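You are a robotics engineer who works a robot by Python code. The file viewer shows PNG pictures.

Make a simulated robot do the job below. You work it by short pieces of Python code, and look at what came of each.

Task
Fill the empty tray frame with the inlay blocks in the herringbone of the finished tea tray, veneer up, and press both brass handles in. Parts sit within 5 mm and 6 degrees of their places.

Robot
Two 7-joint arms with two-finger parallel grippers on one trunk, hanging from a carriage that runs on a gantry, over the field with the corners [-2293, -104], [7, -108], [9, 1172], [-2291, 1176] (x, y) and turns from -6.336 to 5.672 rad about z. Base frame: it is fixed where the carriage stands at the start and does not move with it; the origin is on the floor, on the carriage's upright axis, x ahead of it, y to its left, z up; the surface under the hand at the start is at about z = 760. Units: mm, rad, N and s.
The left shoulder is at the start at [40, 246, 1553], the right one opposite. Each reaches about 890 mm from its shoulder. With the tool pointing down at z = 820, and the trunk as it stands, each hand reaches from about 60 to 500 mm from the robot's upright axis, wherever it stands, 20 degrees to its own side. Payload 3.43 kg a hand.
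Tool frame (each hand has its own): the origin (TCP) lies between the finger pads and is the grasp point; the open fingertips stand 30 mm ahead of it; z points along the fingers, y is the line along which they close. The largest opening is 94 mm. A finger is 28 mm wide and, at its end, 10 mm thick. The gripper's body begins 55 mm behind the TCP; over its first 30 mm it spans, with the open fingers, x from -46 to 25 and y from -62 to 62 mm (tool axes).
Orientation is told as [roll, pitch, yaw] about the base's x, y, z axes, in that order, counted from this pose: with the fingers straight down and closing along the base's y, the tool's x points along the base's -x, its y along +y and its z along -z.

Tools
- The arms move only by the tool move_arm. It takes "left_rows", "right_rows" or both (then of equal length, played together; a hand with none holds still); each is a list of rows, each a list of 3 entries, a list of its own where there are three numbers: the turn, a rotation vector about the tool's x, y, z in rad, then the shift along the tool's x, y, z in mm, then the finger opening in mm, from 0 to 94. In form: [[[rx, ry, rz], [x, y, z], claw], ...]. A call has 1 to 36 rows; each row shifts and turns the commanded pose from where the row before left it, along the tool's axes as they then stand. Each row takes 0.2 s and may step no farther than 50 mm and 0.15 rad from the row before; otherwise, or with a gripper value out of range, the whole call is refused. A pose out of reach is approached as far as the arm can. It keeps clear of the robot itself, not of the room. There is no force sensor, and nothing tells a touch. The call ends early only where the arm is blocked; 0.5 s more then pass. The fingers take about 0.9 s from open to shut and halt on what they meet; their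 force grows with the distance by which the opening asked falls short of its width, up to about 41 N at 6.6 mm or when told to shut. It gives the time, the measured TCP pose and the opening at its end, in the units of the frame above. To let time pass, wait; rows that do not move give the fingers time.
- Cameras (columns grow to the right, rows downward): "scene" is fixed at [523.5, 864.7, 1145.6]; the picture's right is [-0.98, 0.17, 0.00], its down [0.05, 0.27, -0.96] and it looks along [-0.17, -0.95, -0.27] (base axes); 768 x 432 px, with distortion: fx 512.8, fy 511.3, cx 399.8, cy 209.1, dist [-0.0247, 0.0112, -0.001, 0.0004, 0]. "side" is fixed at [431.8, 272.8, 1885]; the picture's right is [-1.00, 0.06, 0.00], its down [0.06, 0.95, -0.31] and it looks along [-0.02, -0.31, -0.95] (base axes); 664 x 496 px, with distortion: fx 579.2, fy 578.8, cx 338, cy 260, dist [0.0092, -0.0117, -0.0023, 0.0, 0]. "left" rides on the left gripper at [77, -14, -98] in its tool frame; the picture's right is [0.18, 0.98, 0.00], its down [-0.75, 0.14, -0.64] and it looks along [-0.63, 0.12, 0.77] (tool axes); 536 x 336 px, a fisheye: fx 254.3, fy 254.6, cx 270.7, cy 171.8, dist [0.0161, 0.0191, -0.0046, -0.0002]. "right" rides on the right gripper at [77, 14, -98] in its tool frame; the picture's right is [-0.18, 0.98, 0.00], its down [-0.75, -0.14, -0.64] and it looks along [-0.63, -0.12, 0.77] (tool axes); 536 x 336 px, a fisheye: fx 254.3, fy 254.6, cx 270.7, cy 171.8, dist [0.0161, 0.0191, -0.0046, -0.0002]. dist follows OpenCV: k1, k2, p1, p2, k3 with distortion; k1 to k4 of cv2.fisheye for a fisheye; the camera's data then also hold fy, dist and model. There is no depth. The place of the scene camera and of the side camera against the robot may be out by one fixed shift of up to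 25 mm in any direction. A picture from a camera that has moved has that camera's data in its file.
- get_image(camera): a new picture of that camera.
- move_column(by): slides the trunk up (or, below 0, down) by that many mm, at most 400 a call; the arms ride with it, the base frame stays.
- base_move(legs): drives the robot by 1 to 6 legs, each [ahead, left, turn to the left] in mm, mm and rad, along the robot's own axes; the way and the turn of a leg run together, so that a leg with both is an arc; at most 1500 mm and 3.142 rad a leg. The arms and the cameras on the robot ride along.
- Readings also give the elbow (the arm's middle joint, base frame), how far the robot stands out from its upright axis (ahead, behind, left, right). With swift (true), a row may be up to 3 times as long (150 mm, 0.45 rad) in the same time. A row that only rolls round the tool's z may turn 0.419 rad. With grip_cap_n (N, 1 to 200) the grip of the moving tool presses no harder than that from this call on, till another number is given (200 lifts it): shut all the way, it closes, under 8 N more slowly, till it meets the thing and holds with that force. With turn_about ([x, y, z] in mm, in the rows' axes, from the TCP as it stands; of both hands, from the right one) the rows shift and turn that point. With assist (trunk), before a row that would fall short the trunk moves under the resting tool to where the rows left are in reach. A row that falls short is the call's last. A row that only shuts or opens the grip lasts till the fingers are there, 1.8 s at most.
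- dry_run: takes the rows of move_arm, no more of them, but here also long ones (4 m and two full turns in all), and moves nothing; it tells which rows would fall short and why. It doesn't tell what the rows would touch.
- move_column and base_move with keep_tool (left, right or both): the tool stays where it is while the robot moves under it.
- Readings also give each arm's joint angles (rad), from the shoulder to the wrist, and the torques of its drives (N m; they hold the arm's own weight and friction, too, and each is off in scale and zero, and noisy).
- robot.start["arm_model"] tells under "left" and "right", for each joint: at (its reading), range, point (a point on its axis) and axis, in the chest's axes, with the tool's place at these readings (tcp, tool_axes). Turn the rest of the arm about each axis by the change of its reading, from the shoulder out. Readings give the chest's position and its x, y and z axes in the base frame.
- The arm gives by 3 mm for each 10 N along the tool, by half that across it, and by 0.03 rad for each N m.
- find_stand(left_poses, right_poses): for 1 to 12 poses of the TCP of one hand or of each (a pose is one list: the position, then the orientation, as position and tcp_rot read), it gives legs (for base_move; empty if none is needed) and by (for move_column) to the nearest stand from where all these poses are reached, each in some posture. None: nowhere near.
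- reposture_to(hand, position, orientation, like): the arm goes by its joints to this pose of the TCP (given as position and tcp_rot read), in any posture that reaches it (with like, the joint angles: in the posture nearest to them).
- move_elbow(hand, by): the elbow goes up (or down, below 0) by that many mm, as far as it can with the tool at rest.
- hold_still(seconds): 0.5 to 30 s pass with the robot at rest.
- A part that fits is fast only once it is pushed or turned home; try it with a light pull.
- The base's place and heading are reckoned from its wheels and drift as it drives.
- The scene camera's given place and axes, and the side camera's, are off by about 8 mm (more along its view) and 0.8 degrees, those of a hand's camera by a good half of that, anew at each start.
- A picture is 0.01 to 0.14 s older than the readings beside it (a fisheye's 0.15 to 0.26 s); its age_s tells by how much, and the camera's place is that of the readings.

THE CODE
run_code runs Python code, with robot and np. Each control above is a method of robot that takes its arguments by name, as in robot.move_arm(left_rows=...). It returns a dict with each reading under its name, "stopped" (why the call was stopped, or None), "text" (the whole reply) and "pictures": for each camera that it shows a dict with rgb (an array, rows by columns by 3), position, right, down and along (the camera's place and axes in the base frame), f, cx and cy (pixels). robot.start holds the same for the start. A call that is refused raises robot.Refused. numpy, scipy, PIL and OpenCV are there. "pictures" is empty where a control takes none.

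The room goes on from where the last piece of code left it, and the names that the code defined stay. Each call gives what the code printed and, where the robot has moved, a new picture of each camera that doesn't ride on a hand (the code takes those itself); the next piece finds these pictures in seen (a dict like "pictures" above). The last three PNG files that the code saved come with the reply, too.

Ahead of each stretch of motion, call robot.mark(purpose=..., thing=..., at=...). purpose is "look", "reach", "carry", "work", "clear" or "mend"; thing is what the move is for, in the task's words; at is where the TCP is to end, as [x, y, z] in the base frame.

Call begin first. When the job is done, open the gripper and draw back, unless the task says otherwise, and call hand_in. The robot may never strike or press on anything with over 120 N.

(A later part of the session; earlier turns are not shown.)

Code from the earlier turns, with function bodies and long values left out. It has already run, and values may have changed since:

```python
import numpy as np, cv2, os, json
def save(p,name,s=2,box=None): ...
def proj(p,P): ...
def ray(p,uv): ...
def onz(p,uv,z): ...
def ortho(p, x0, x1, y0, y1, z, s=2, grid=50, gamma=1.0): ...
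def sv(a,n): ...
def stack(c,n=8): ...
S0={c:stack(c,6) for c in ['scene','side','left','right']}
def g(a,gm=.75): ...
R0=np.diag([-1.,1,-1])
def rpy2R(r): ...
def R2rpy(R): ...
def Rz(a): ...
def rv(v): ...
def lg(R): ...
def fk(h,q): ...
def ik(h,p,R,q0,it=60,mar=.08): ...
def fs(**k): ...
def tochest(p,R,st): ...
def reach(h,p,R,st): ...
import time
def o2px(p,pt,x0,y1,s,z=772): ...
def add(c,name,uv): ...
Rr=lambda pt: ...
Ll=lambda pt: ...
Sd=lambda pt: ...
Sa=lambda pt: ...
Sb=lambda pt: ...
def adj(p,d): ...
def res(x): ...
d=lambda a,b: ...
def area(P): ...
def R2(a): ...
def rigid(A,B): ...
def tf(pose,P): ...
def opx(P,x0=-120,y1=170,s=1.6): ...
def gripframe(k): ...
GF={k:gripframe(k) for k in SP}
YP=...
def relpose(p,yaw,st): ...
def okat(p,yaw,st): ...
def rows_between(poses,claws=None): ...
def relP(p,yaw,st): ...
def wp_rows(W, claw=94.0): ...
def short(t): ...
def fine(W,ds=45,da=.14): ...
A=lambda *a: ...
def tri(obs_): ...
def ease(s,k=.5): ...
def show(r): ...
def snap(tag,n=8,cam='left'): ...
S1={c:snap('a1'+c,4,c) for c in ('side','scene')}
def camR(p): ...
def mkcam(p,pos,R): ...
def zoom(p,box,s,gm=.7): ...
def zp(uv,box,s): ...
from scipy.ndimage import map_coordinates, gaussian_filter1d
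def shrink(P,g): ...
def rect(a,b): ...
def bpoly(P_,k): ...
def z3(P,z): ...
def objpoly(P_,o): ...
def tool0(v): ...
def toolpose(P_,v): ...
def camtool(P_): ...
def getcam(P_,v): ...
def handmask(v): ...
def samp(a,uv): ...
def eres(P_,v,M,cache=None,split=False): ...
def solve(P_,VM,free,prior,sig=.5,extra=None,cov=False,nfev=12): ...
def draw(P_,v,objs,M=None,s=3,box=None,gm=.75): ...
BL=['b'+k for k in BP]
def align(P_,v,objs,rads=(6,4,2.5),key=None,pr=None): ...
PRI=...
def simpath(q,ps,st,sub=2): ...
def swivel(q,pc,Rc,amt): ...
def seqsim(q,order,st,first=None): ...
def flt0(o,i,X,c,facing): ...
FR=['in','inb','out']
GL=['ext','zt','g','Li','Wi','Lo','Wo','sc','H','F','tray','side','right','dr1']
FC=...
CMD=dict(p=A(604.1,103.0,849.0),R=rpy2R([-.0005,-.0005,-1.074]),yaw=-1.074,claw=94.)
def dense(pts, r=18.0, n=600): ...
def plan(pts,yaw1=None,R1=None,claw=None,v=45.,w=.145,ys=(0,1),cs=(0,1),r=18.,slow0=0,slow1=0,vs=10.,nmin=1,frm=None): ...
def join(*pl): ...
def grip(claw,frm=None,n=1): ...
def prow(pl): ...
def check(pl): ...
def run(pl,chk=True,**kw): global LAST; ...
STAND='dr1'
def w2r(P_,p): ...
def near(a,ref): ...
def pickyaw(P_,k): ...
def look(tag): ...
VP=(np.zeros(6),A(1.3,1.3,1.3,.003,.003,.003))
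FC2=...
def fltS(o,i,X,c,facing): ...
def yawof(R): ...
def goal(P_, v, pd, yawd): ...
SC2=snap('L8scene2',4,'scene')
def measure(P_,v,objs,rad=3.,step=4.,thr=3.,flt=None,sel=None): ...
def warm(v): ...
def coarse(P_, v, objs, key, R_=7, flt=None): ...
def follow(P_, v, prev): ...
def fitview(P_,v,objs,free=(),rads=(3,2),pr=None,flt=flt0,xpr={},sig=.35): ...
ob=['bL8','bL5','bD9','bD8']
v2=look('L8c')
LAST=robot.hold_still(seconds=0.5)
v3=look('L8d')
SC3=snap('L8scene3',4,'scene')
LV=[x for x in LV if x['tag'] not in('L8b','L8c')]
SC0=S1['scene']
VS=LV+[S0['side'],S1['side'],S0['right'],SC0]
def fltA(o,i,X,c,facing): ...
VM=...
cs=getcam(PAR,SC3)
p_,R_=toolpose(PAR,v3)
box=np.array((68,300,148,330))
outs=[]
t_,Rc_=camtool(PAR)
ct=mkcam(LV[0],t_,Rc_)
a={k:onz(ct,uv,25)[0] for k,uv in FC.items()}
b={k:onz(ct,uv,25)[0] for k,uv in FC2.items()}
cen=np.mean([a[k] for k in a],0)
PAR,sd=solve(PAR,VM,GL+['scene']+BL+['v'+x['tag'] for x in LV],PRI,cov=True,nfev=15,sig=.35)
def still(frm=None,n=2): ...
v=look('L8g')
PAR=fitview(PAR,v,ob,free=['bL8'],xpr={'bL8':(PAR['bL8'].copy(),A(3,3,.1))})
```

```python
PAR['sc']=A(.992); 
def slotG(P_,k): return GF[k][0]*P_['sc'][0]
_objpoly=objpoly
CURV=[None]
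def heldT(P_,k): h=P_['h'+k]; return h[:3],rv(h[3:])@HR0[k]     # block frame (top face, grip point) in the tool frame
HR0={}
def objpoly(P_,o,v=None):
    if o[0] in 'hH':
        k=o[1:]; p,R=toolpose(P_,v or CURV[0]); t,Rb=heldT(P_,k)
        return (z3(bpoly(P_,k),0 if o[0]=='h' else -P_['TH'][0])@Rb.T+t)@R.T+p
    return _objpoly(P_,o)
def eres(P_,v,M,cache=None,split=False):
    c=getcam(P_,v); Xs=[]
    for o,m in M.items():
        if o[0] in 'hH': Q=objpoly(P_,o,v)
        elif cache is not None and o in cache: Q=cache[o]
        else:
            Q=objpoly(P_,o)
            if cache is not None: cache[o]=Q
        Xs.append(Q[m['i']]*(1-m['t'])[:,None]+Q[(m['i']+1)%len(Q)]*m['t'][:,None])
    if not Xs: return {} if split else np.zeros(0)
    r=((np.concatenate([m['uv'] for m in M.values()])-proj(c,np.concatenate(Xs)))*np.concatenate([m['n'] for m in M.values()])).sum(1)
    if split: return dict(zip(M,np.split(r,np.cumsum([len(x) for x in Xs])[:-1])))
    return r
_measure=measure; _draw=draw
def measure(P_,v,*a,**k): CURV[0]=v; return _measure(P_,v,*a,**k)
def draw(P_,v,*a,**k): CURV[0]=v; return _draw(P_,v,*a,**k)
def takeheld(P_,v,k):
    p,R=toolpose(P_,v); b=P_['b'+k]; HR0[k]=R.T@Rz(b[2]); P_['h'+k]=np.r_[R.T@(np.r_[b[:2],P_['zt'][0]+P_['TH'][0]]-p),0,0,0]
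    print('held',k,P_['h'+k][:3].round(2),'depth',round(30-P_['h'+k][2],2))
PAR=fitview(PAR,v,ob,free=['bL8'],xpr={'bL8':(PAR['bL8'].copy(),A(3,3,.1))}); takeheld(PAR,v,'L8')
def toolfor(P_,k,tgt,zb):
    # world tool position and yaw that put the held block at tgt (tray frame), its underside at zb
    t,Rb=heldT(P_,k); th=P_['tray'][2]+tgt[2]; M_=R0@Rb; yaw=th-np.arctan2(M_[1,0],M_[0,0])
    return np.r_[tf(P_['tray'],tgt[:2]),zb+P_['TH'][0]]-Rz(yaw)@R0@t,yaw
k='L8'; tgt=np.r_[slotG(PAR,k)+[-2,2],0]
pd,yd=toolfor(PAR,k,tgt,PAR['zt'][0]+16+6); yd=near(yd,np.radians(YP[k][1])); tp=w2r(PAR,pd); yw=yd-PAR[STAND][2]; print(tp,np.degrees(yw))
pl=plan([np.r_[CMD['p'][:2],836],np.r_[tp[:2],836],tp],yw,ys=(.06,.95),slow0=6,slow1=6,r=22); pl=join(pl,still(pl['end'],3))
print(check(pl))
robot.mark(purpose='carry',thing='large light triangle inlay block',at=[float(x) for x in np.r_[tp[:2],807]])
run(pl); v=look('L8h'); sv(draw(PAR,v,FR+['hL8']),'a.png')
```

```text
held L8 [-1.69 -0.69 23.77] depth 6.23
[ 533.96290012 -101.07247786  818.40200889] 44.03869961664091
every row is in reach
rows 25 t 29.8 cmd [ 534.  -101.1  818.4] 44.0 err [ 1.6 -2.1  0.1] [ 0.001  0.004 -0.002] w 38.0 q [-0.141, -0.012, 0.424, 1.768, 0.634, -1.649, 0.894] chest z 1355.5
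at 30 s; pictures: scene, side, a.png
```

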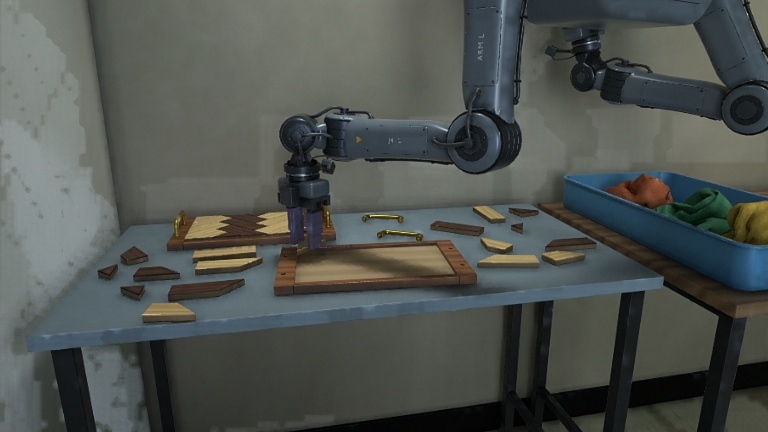

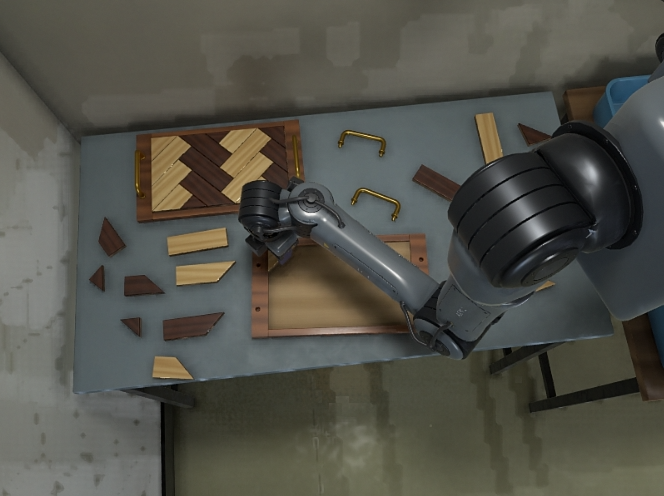

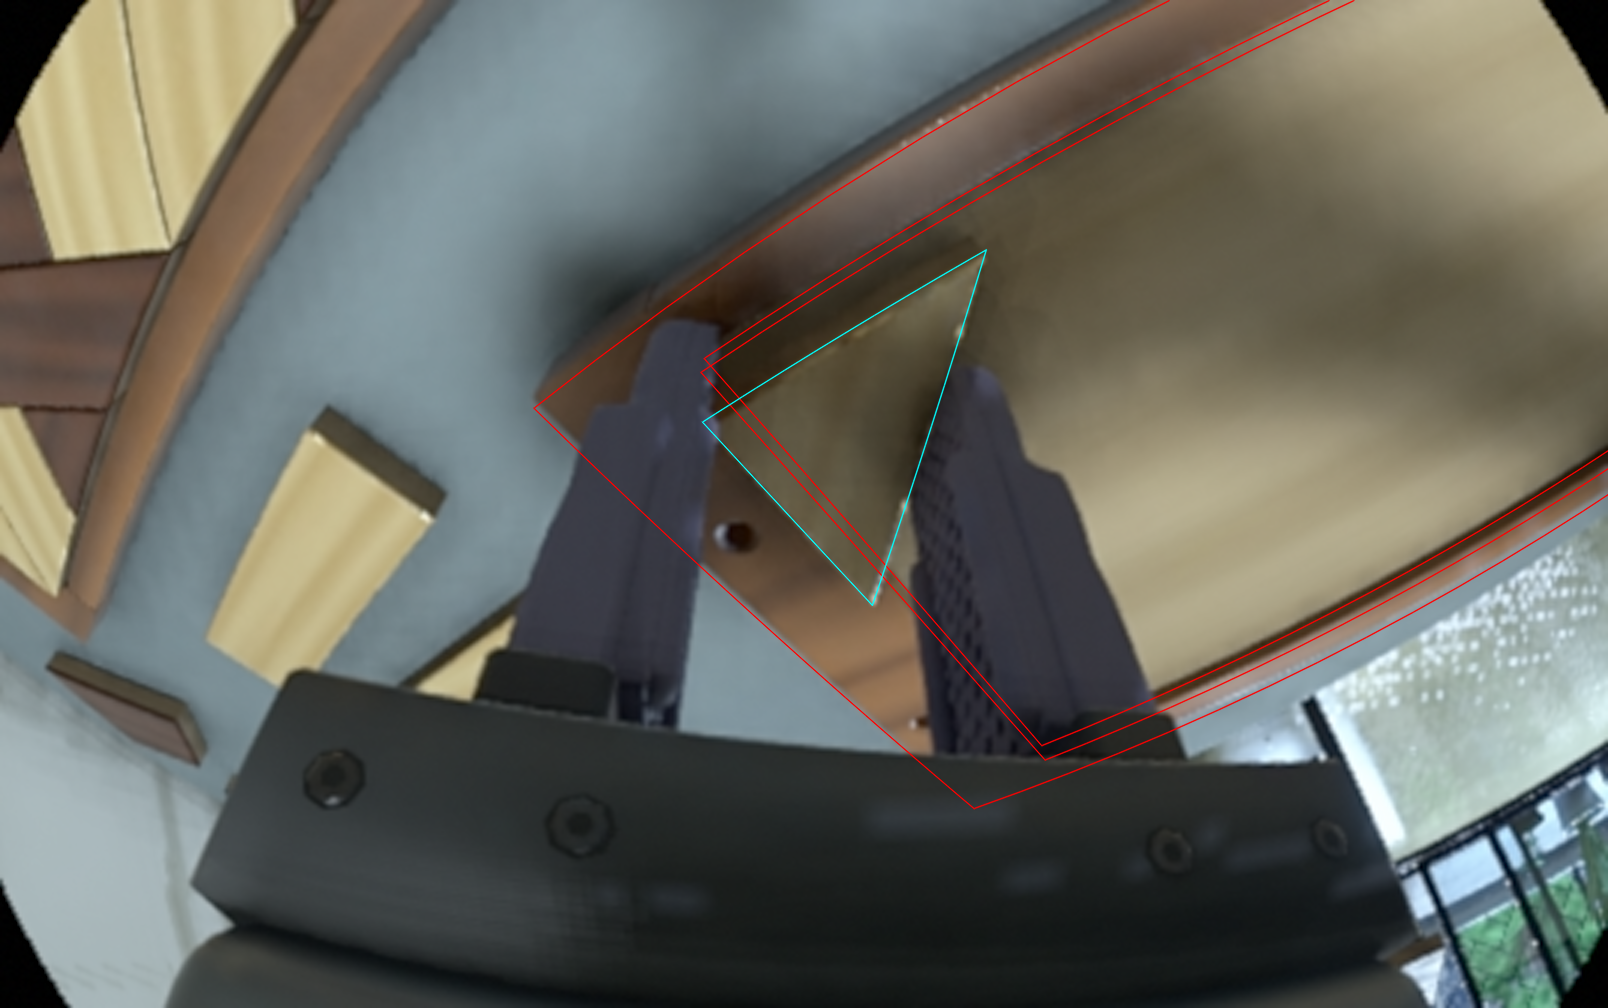

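```python
PAR.update(rr=A(1.5),rb=A(.6),dvL=A(1.3),dvD=A(1.5),hx=A(160.),hy=A(45.))
PRI.update(rr=(1.5,1),rb=(.6,.4),dvL=(1.3,1),dvD=(1.5,1),hx=(160,3),hy=(45,2))
def edgeX(P_,o,Q,i,t,cp):
    a=Q[i]; b=Q[(i+1)%len(Q)]; X=a+(b-a)*t[:,None]
    if o in('inb','outb') or o[0] in 'BH': return X
    e=(b-a)/np.linalg.norm(b-a,axis=1)[:,None]; no=np.stack([e[:,1],-e[:,0],0*t],1); d=cp-X
    f=(d*no).sum(1); h=d[:,2]; nr=np.hypot(f,h); r=P_['rr'][0] if o in('in','out') else P_['rb'][0]
    sil=X+no*(r*(h/nr-1))[:,None]+A(0,0,1)*(r*(-f/nr-1))[:,None]
    if o in('in','out'): return sil
    return np.where((f>0)[:,None],X-A(0,0,P_['dv'+o[1]][0]),sil)
def eres(P_,v,M,cache=None,split=False):
    c=getcam(P_,v); Xs=[]
    for o,m in M.items():
        if o=='holes': Xs.append(holesX(P_)[m['i']]); continue
        if o[0] in 'hH': Q=objpoly(P_,o,v)
        elif cache is not None and o in cache: Q=cache[o]
        else:
            Q=objpoly(P_,o)
            if cache is not None: cache[o]=Q
        Xs.append(edgeX(P_,o,Q,m['i'],m['t'],c['position']))
    if not Xs: return {} if split else np.zeros(0)
    r=((np.concatenate([m['uv'] for m in M.values()])-proj(c,np.concatenate(Xs)))*np.concatenate([m['n'] for m in M.values()])).sum(1)
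    if split: return dict(zip(M,np.split(r,np.cumsum([len(x) for x in Xs])[:-1])))
    return r
def holesX(P_): return z3(tf(P_['tray'],rect(P_['hx'][0],P_['hy'][0])),P_['zt'][0]+P_['H'][0])
def handmask(v):
    if 'mask2' in v: return v['mask2']
    a=v['rgbf']; h,w=a.shape[:2]; m=np.zeros((h,w),np.uint8)
    if v['cam']=='left':
        t_,Rc_=camtool(PAR); c=mkcam(v,t_,Rc_); g2=v['rd']['left_gripper_width']/2+.6
        for sg in(-1,1):
            for (x0,z0,z1,th) in ((14,30.3,5,10.5),(16,7,-45,16.5)):
                X=np.array([[x,sg*(g2+y),z] for x in np.linspace(-x0,x0,4) for y in (0,th) for z in np.linspace(z0,z1,5)])
                cv2.fillConvexPoly(m,cv2.convexHull(np.round(proj(c,X)).astype(np.int32)),1)
            X=np.array([[x,sg*(g2+y),z] for x in (-17,17) for y in (-1,18) for z in (-38,-56)]); cv2.fillConvexPoly(m,cv2.convexHull(np.round(proj(c,X)).astype(np.int32)),1)
        cv2.fillPoly(m,[np.array([(62,295),(96,221),(200,239),(300,250),(449,252),(476,312),(500,336),(70,336)],np.int32)],1)
        Y,X=np.mgrid[:h,:w]; m[np.hypot(X-v['cx'],Y-v['cy'])>285]=1
        for pl_ in v.get('occ',[]): cv2.fillPoly(m,[np.array(pl_,np.int32)],1)
        m[:2]=1;m[-2:]=1;m[:,:2]=1;m[:,-2:]=1
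        v['mask2']=cv2.distanceTransform(1-m,cv2.DIST_L2,3)
    else: v['mask2']=_handmask(v)
    return v['mask2']
def _handmask(v):
    if 'mask' in v: return v['mask']
    h,w=v['rgbf'].shape[:2]; m=np.zeros((h,w),np.uint8)
    for pl_ in v.get('occ',[]): cv2.fillPoly(m,[np.array(pl_,np.int32)],1)
    m[:2]=1;m[-2:]=1;m[:,:2]=1;m[:,-2:]=1
    return cv2.distanceTransform(1-m,cv2.DIST_L2,3)
def inpoly(Q,X,mg=0.):
    E=np.roll(Q,-1,0)-Q; n=np.stack([E[:,1],-E[:,0]],1); n/=np.linalg.norm(n,axis=1)[:,None]
    return (((X[:,None,:2]-Q[None,:,:2])*n[None]).sum(-1)<mg).all(1)
def hidden(X,cp,Q,th,mg):
    # does the sight line from X to the camera pass the prism with top Q?
    zt_=Q[:,2].mean(); hid=np.zeros(len(X),bool)
    for z in np.linspace(zt_-th,zt_,5):
        s=(z-X[:,2])/(cp[2]-X[:,2]); hid|=(s>.002)&inpoly(Q,X+(cp-X)*s[:,None],mg)
    return hid
def measure(P_,v,objs,rad=3.,step=4.,thr=2.5,flt=None,occl=True):
    CURV[0]=v; c=getcam(P_,v); cp=c['position']; D=handmask(v); h,w=D.shape; M={}; offs=np.arange(-rad-2.5,rad+2.51,.25)
    PQ={o:objpoly(P_,o) for o in objs if o!='holes'}
    OC={o:Q for o,Q in PQ.items() if o[0] in 'ph'}
    if 'in' in objs or 'out' in objs or any(o[0]=='p' for o in objs): OC['out']=objpoly(P_,'out')
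    for o,Q in PQ.items():
        out=[]
        for i in range(len(Q)):
            a,b=Q[i],Q[(i+1)%len(Q)]; L=np.linalg.norm(b-a); e=(b-a)/L; no=np.array([e[1],-e[0],0]); facing=no@(cp-a)
            if (o[0] in 'BH' or o=='outb') and facing<=0: continue
            if o=='inb' and facing>=-8: continue
            if o in('in','out') and facing>-3: continue
            lp=np.linalg.norm(np.diff(proj(c,np.linspace(a,b,6)),axis=0),axis=1).sum(); n=int(np.clip(lp/step,2,120)); mg=min(.25,max(4/L,3/max(lp,1)))
            t=np.linspace(mg,1-mg,n); X=edgeX(P_,o,Q,np.full(n,i),t,cp); uv=proj(c,X); tg=proj(c,X+e*.5)-uv; tg/=np.linalg.norm(tg,axis=1)[:,None]
            nn=np.stack([tg[:,1],-tg[:,0]],1); dn=((proj(c,X+no*.5)-uv)*nn).sum(1); nn*=np.sign(dn)[:,None]; pxmm=np.abs(dn)*2
            ok=(uv[:,0]>3)&(uv[:,0]<w-4)&(uv[:,1]>3)&(uv[:,1]<h-4)&((X-cp)@c['along']>5)
            ok[ok]=D[np.round(uv[ok,1]).astype(int),np.round(uv[ok,0]).astype(int)]>rad*.5+1.5
            if o[0] in 'bph' and facing>0:   # a side seen at a grazing angle is too thin to tell from the background
                ok&=np.abs(((proj(c,X-[0,0,10])-uv)*nn).sum(1))>3.5
            if occl and ok.any():
                for o2,Q2 in OC.items():
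                    if o2==o or (o2=='out' and o[0]!='b'): continue
                    ok&=~hidden(X,cp,Q2,12,2.5 if (o2[0]=='h' or o in('in','inb')) else -.5)
            if flt is not None and ok.any(): ok&=flt(o,i,X,c,facing)
            for j in np.where(ok)[0]:
                G=uv[j]+offs[:,None,None]*nn[j]+np.array([-1.5,-.5,.5,1.5])[None,:,None]*tg[j]
                pr=samp(v['rgbf'],G).mean(1); gr=gaussian_filter1d(pr,2.,axis=0,order=1,mode='nearest')*4
                s_=np.linalg.norm(gr,axis=1)
                if o[0]=='b' and o[1]=='L': s_=s_*((gr@A(1,.3,-.6))<0)
                elif o[0] in'bph' and o[1]=='L' and facing>0: s_=s_*(gr.sum(1)<0)
                elif o[0] in'bph' and o[1]=='D' and (o[0]=='b' or facing>0): s_=s_*((gr@A(-.2,.8,.5))>0)
                elif o=='inb': s_=s_*(gr.sum(1)<0)
                elif o=='in': s_=s_*((gr@A(-.5,1,.2))>0)
                elif o=='out': s_=s_*((gr@A(-1,.3,1))>0)
                sw=s_*np.exp(-.5*(offs/(rad*1.2))**2); sw[np.abs(offs)>rad]=-1; m=int(np.argmax(sw))
                while 0<m<len(offs)-1 and max(s_[m-1],s_[m+1])>s_[m]: m+=1 if s_[m+1]>s_[m-1] else -1
                if s_[m]<thr or abs(offs[m])>rad+.5 or min(s_[m-1],s_[m+1])<=0: continue
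                dd=.5*(s_[m-1]-s_[m+1])/(s_[m-1]-2*s_[m]+s_[m+1]-1e-9)
                out.append((i,t[j],uv[j]+nn[j]*(offs[m]+dd*.25),nn[j],facing>0,pxmm[j],s_[m]))
        if out: M[o]={kk:np.array([x[q] for x in out]) for q,kk in enumerate(('i','t','uv','n','fac','k','s'))}
    return M
SD2=snap('sd2',4,'side'); SD2['occ']=[[(236,175),(300,175),(335,195),(435,280),(450,220),(520,120),(664,60),(664,340),(470,362),(408,335),(405,312),(305,238),(285,270),(262,272),(236,220)]]
v=LV[-1]; NB=['bL2','bL7','bD2']
for rad in (5,3,2):
    M=measure(PAR,v,FR+NB+['hL8'],rad); M.pop('hL8',None); PAR=solve(PAR,[(v,M)],['vL8h'],{'vL8h':VP},sig=max(.4,rad/4))
print(PAR['vL8h'])
LV=[x for x in LV if x['tag']!='L8g']
PAR['bL8g']=PAR['bL8'].copy(); PAR=fitview(PAR,v3,ob,free=['bL8'],flt=None,xpr={'bL8':(PAR['bL8'].copy(),A(3,3,.1))})
for x in LV+[S0['side'],S1['side'],S0['right'],SC0]: x['objs']=BL+FR
v['objs']=FR+NB+['hL8']; SD2['objs']=[b for b in BL if b!='bL8']+FR
VS=LV+[S0['side'],S1['side'],SD2,S0['right'],SC0]
GL=['ext','zt','g','Li','Wi','Lo','Wo','H','F','rr','rb','dvL','dvD','tray','side','right','scene','dr1']
t0=time.time()
for it,rad in enumerate((2,1.5)):
    VM=[(x,{a:b for a,b in measure(PAR,x,x['objs'],rad,step=6).items() if a[0]!='h'}) for x in VS]
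    PAR,sd=solve(PAR,VM,GL+BL+['v'+x['tag'] for x in LV],PRI,cov=True,nfev=8,sig=.35)
    print(time.time()-t0,[round(float(np.median(np.abs(eres(PAR,x,M)))),2) for x,M in VM])
for k in GL+['v'+x['tag'] for x in LV]: print(k,PAR[k].round(4),sd[k].round(3))
o=draw(PAR,v,FR+NB+['hL8'],measure(PAR,v,v['objs'],2),gm=.6); m=cv2.resize((handmask(v)==0).astype(np.uint8),None,fx=3,fy=3,interpolation=0); cv2.drawContours(o,cv2.findContours(m,cv2.RETR_LIST,2)[0],-1,(255,255,0),1); sv(o,'a.png')
sv(zoom(v,(0,0,130,230),6,1),'b.png')
```

```text
[-0.39977796  2.41091431  1.00323242 -0.00014543 -0.00025047  0.00241321]
19.865469455718994 [0.1, 0.09, 0.09, 0.09, 0.11, 0.15, 0.12, 0.09, 0.09, 0.11, 0.09, 0.14]
44.56773352622986 [0.09, 0.09, 0.09, 0.08, 0.11, 0.16, 0.11, 0.09, 0.09, 0.11, 0.08, 0.14]
ext [-4.3906  0.2695 10.7478 -0.0064  0.0037  0.0052] [0.195 0.196 0.2   0.001 0.001 0.002]
zt [760.6876] [0.816]
g [0.2871] [0.065]
Li [140.7723] [0.285]
Wi [84.2635] [0.188]
Lo [174.3955] [0.342]
Wo [99.5679] [0.231]
H [16.2359] [0.233]
F [10.0619] [0.181]
rr [2.7418] [0.582]
rb [0.8127] [0.324]
dvL [0.946] [0.166]
dvD [2.4047] [0.15]
tray [410.5142 -31.5419  -0.0232] [1.087 1.122 0.003]
side [  0.2017   3.4002 -14.8875   0.0048  -0.0008   0.0025] [2.387 2.894 1.985 0.003 0.002 0.003]
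right [  1.5472  -5.817  -10.1553   0.0026  -0.003   -0.0058] [1.463 1.464 1.23  0.002 0.002 0.003]
scene [ -4.5862   3.1682 -22.9479  -0.0095   0.007   -0.002 ] [2.581 1.74  0.887 0.001 0.001 0.003]
dr1 [-1.553  -0.0911 -0.0024] [1.196 1.297 0.002]
va0 [-0.5882  0.8123  0.766   0.0021  0.0014 -0.    ] [0.981 0.984 0.801 0.002 0.002 0.002]
va1 [ 0.2493 -0.2233 -0.3191  0.0003  0.0005 -0.0001] [0.968 0.966 0.669 0.002 0.001 0.002]
va2 [ 0.6339 -0.2593  0.667  -0.0013 -0.0003 -0.0068] [0.734 0.75  0.651 0.002 0.001 0.002]
va3 [ 0.17   -2.0796  2.4141  0.0024 -0.0009  0.0032] [0.698 0.689 0.708 0.002 0.002 0.002]
vL8a [-1.022   0.0994  4.6172 -0.0035  0.0023  0.0047] [0.805 0.863 0.663 0.002 0.002 0.002]
vL8d [-0.8826  0.1701 -1.7302 -0.0007  0.0009  0.0026] [0.8   0.853 0.665 0.002 0.002 0.002]
vL8h [ 0.0858  2.162   0.2962 -0.0036 -0.0011  0.0009] [0.911 0.871 0.654 0.002 0.001 0.002]
at 30 s; pictures: a.png, b.png
```

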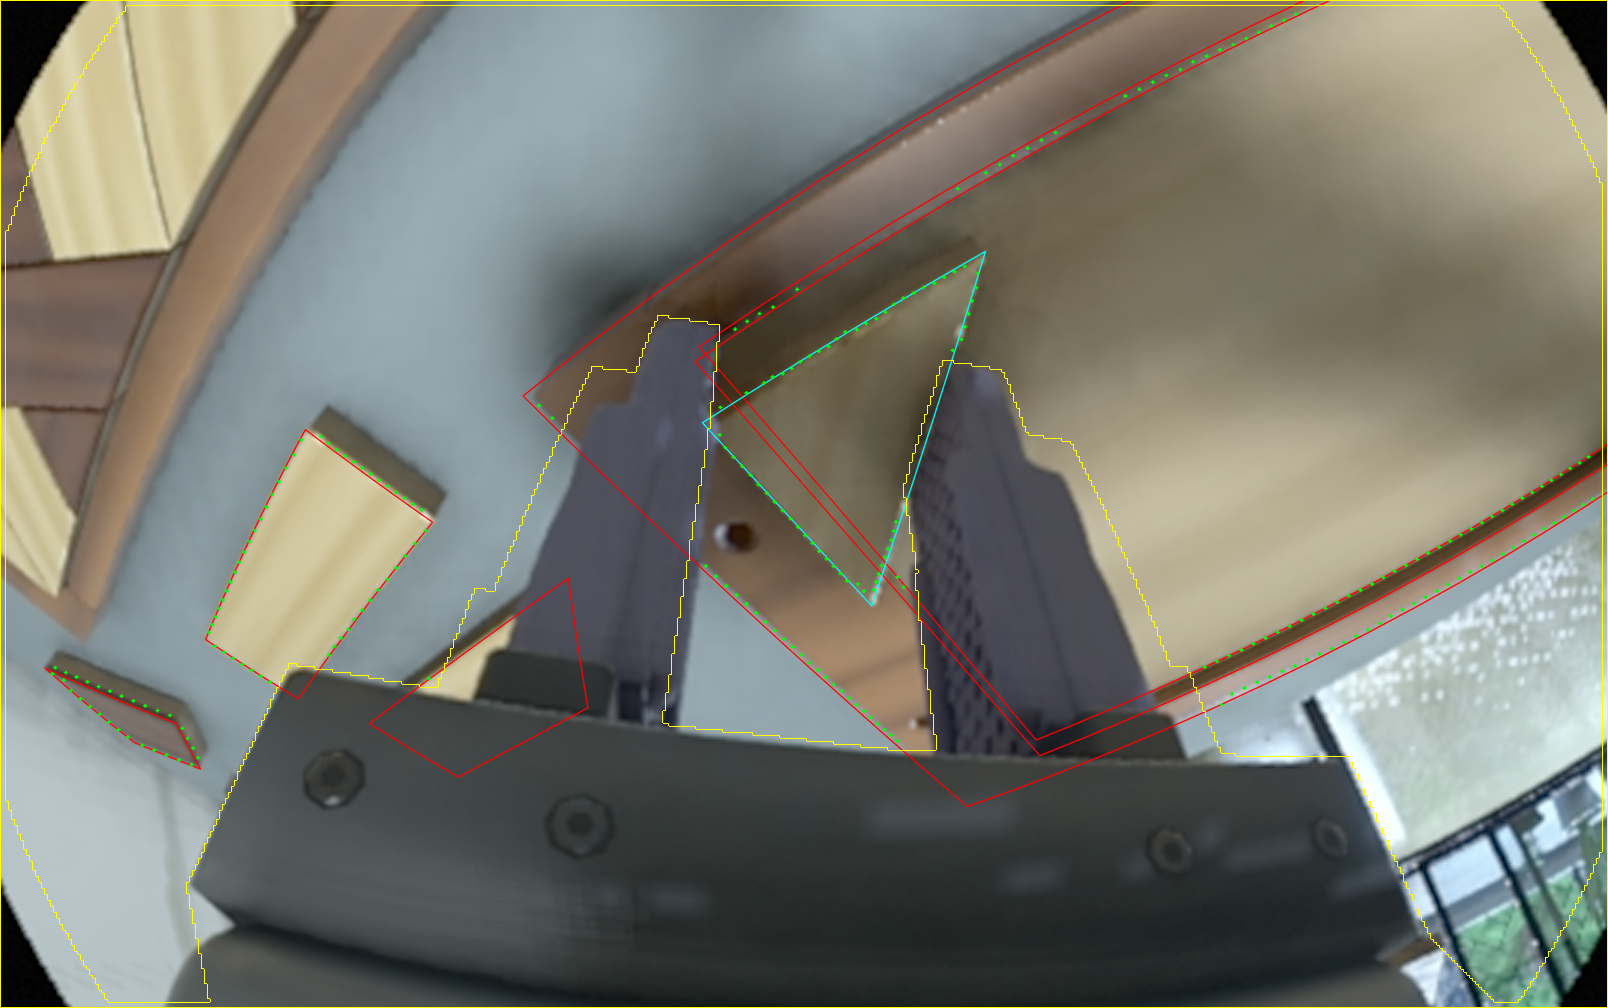

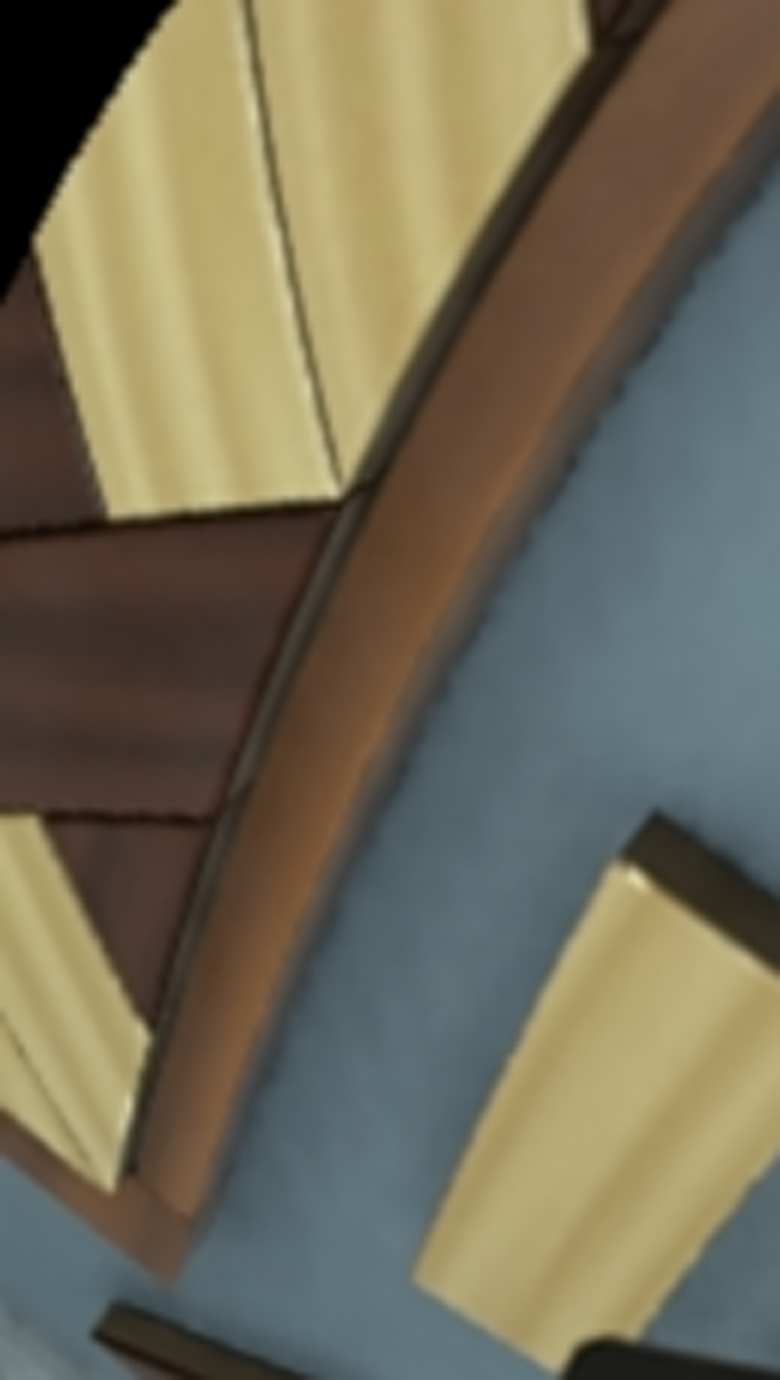

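```python
def blockin(P_,v,k):
    # held block in the tray frame: x,y of its grip point, turn, height of its underside over the floor, tilt
    p,R=toolpose(P_,v); t,Rb=heldT(P_,k); X=p+R@t; Rw=R@Rb; tr=P_['tray']
    Xb=X-Rw[:,2]*6
    return np.r_[R2(-tr[2])@(Xb[:2]-tr[:2]),near(np.arctan2(Rw[1,0],Rw[0,0])-tr[2],0)],X[2]-P_['TH'][0]-P_['zt'][0]-P_['F'][0],(Rz(-tr[2])@Rw[:,2])[:2]
def tocmd(P_,v,k,tgt,hz):
    # commanded pose that takes the held block from where it is seen to tgt, its underside hz over the floor
    b,h,_=blockin(P_,v,k); c=v['cmd']; dth=tgt[2]-b[2]; p,R=toolpose(P_,v); t,_=heldT(P_,k); off=R@t
    d=np.r_[R2(P_['tray'][2])@(tgt[:2]-b[:2]),hz-h]-(Rz(dth)@off-off)
    return c['p']+Rz(-P_[v['stand']][2])@d,c['yaw']+dth
def report(P_,v,k):
    b,h,tl=blockin(P_,v,k); print(k,'off slot',(b[:2]-slotG(P_,k)).round(2),'deg',round(np.degrees(b[2]),2),'h',round(h,2),'tilt',tl.round(4),'| tool-cmd',(w2r(P_,toolpose(P_,v)[0])-v['cmd']['p']).round(2))
k='L8'; report(PAR,v,k)
HP={k:PAR['hL8'].copy()}
P2=fitview(PAR,v,v['objs'],free=['hL8'],flt=None,rads=(2,1.5),xpr={'hL8':(HP[k],A(1,1,.5,.01,.01,.02))}); print(P2['hL8'].round(3)); report(P2,v,k)
pg,yg=tocmd(PAR,v,k,np.r_[slotG(PAR,k)+[-1.2,1.2],0],1.8); print(pg-CMD['p'],np.degrees(yg-CMD['yaw']))
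pl=plan([np.r_[pg[:2],CMD['p'][2]-3],pg],yg,ys=(0,.4),v=4,r=3); pl=join(pl,still(pl['end'],3))
run(pl); v=look('L8i'); follow(PAR,v,LV[-2])
def chain(P_,v,prev):
    # start from the pose seen before plus the commanded motion
    p,R=toolpose(P_,prev); P_['v'+v['tag']]=np.zeros(6); p0,R0_=toolpose(P_,v); Rd=Rz(P_[v['stand']][2])
    pn=p+Rd@(v['cmd']['p']-prev['cmd']['p']); Rn_=Rd@v['cmd']['R']@prev['cmd']['R'].T@Rd.T@R
    P_['v'+v['tag']]=np.r_[Rd.T@(pn-p0),Rd.T@lg(Rn_@R0_.T)]; return P_['v'+v['tag']].copy()
m=chain(PAR,v,LV[-2]); 
def nh(o,i,X,c,f): return np.full(len(X),o[0]!='h')
PAR=fitview(PAR,v,FR+NB+['hL8'],flt=nh,pr=(m,A(1,1,1,.002,.002,.002))); report(PAR,v,k); print(v['sd'])
sv(draw(PAR,v,FR+NB+['hL8'],v['M'],gm=.6),'a.png'); sv(zoom(v,(210,50,380,230),7,.55),'b.png')
```

```text
L8 off slot [-0.72  3.38] deg 0.1 h 12.52 tilt [0.0008 0.0001] | tool-cmd [ 0.56 -0.32  0.64]
[-1.981 -0.723 23.545  0.006  0.006  0.014]
L8 off slot [-0.49  3.49] deg -0.67 h 12.76 tilt [0.0011 0.0087] | tool-cmd [ 0.56 -0.34  0.65]
[ -0.52914088  -2.16204645 -10.71929396] -0.09526875988910226
rows 7 t 31.3 cmd [ 533.4 -103.2  807.7] 43.9 err [ 0.1 -1.   0.2] [0.    0.003 0.   ] w 38.0 q [-0.131, -0.033, 0.436, 1.737, 0.63, -1.614, 0.881] chest z 1355.5
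L8 off slot [-2.25  1.93] deg 0.09 h 1.66 tilt [0.0011 0.0001] | tool-cmd [-0.46  0.43  0.49]
{'vL8i': array([0.10423946, 0.06427303, 0.13284579, 0.00090558, 0.00058653, 0.00047145])}
at 31 s; pictures: scene, side, a.png, b.png
```

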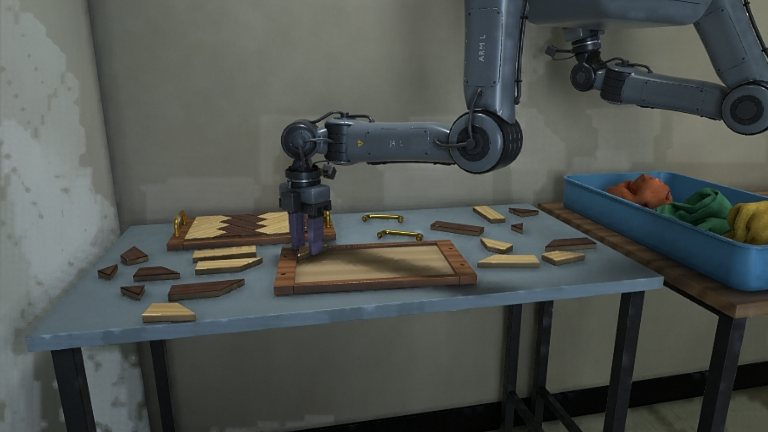

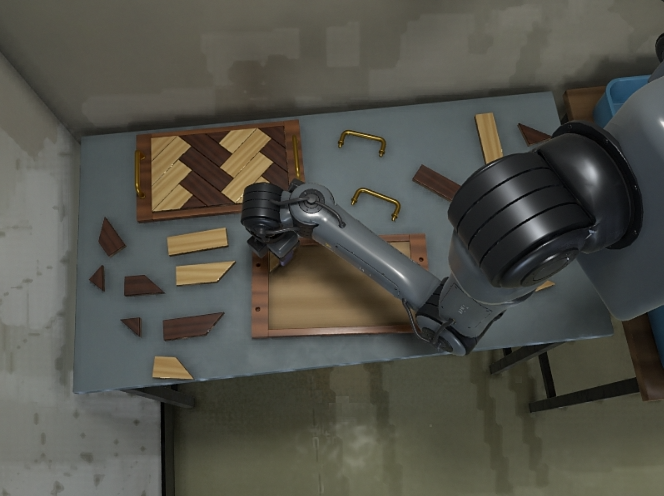

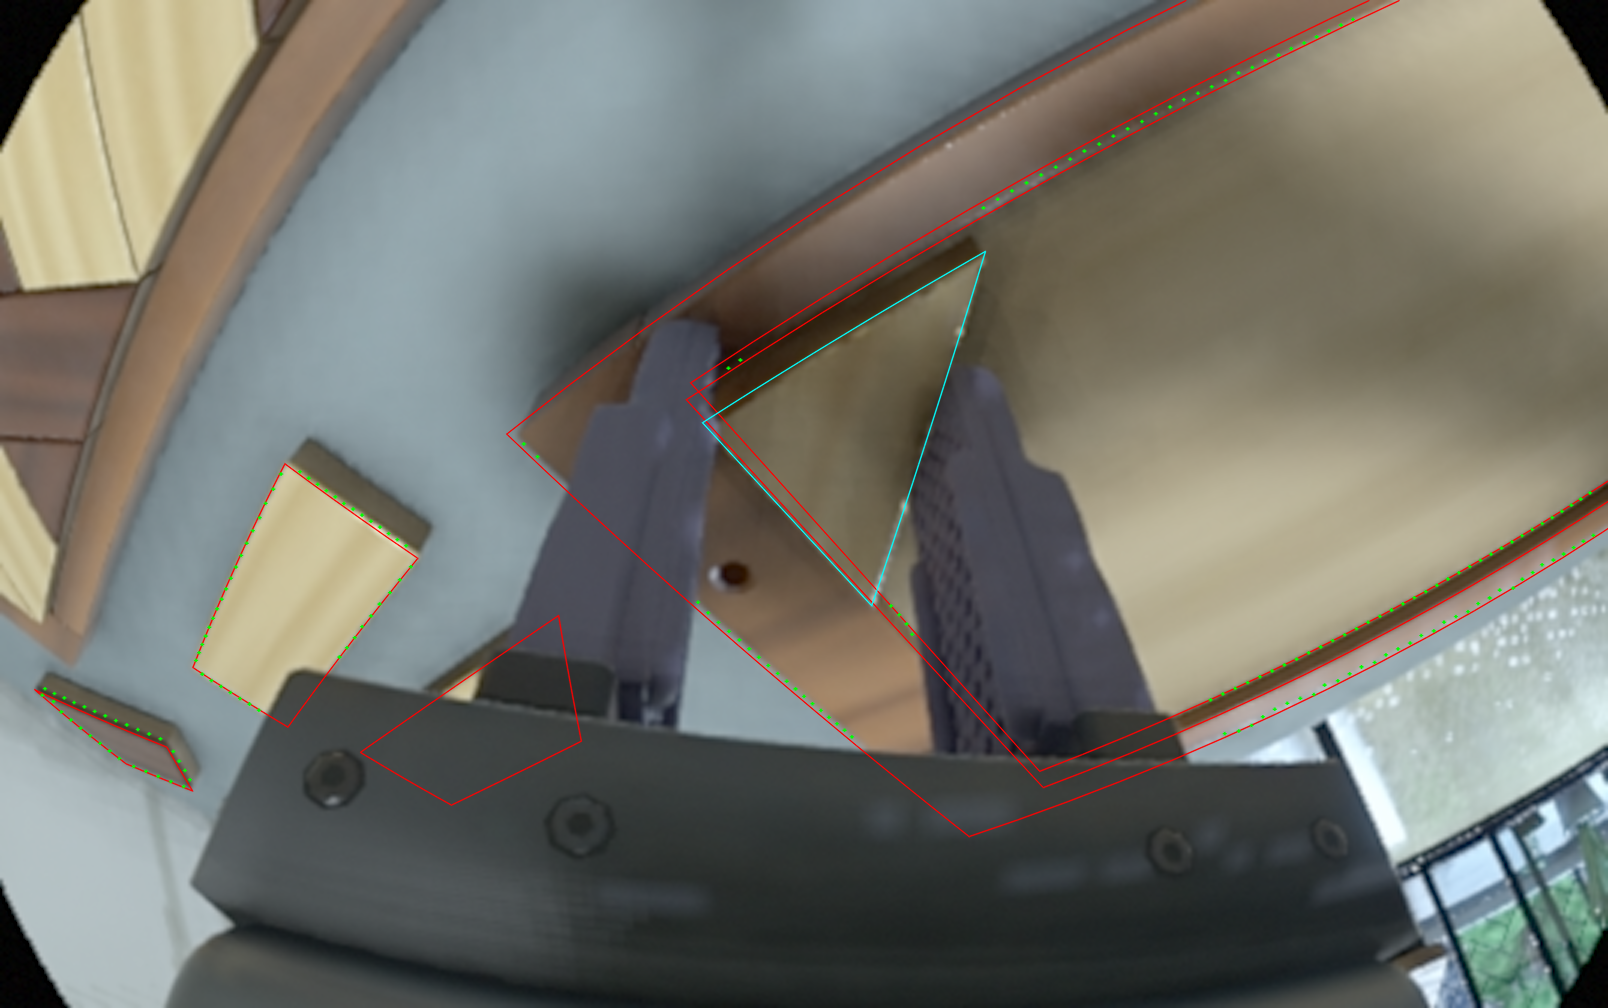

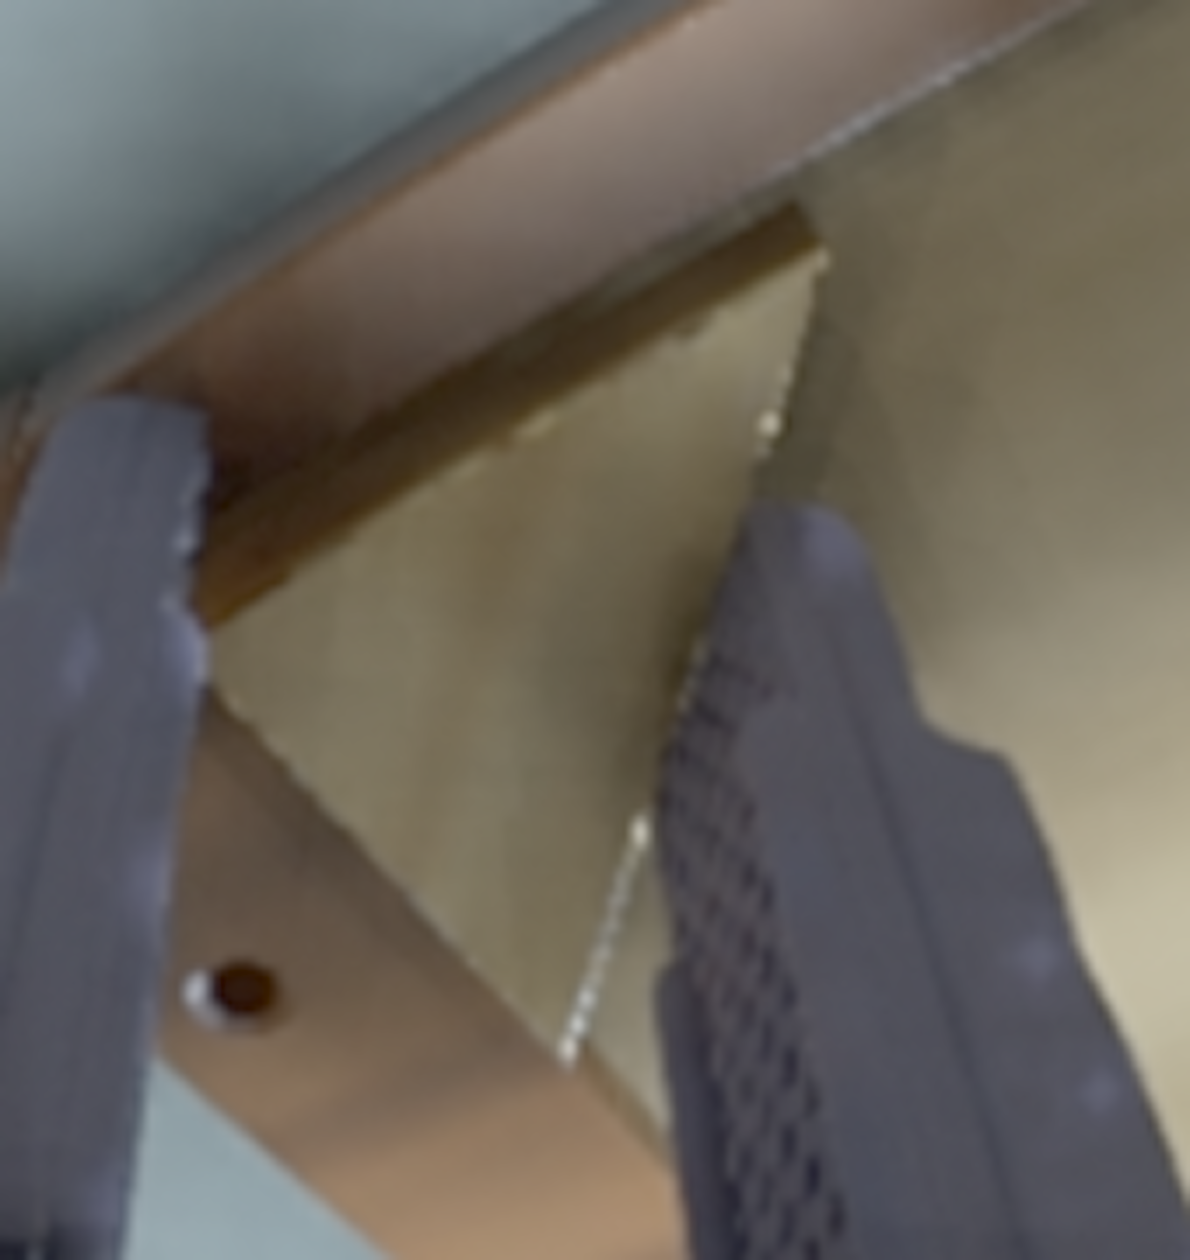

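```python
pg,yg=tocmd(PAR,v,k,np.r_[slotG(PAR,k)+[.77+.9,-.38-.9],0],1.4); print(pg-CMD['p'],np.degrees(yg-CMD['yaw']))
pl=plan([pg],yg,v=2.5); pl=join(pl,still(pl['end'],3))
run(pl); v=look('L8j'); m=chain(PAR,v,LV[-2]); tr0=PAR['tray'].copy()
PAR=fitview(PAR,v,FR+NB+['hL8'],free=['tray'],flt=nh,pr=(m,A(1,1,1,.002,.002,.002)),xpr={'tray':(tr0,A(.5,.5,.003))}); report(PAR,v,k); print(PAR['tray']-tr0,v['sd'])
sv(np.hstack([zoom(LV[-2],(220,60,350,220),7,.55),zoom(v,(220,60,350,220),7,.55)]),'b.png')
print(LV[-2]['rd']['left_joint torques'],v['rd']['left_joint torques'])
```

```text
[ 3.84790467 -3.29020035 -0.25728363] -0.08627034564301797
rows 7 t 32.8 cmd [ 537.3 -106.5  807.4] 43.9 err [-0.5  0.5 -0.7] [0.002 0.005 0.002] w 38.0 q [-0.117, -0.026, 0.438, 1.723, 0.627, -1.616, 0.881] chest z 1355.5
L8 off slot [ 1.35 -0.27] deg 0.39 h 1.27 tilt [ 0.003  -0.0009] | tool-cmd [-1.04  0.61  0.37]
[ 0.02191249 -0.19567375 -0.00483103] {'vL8j': array([0.2599291 , 0.16129884, 0.21075006, 0.00126343, 0.00067667, 0.00100357]), 'tray': array([0.22749294, 0.27703804, 0.0016556 ])}
[6.07, 4.71, 0.68, 9.87, -0.09, -0.12, -0.03] [7.13, 5.87, 1.45, 9.33, -0.16, 0.39, -0.04]
at 33 s; pictures: scene, side, b.png
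```

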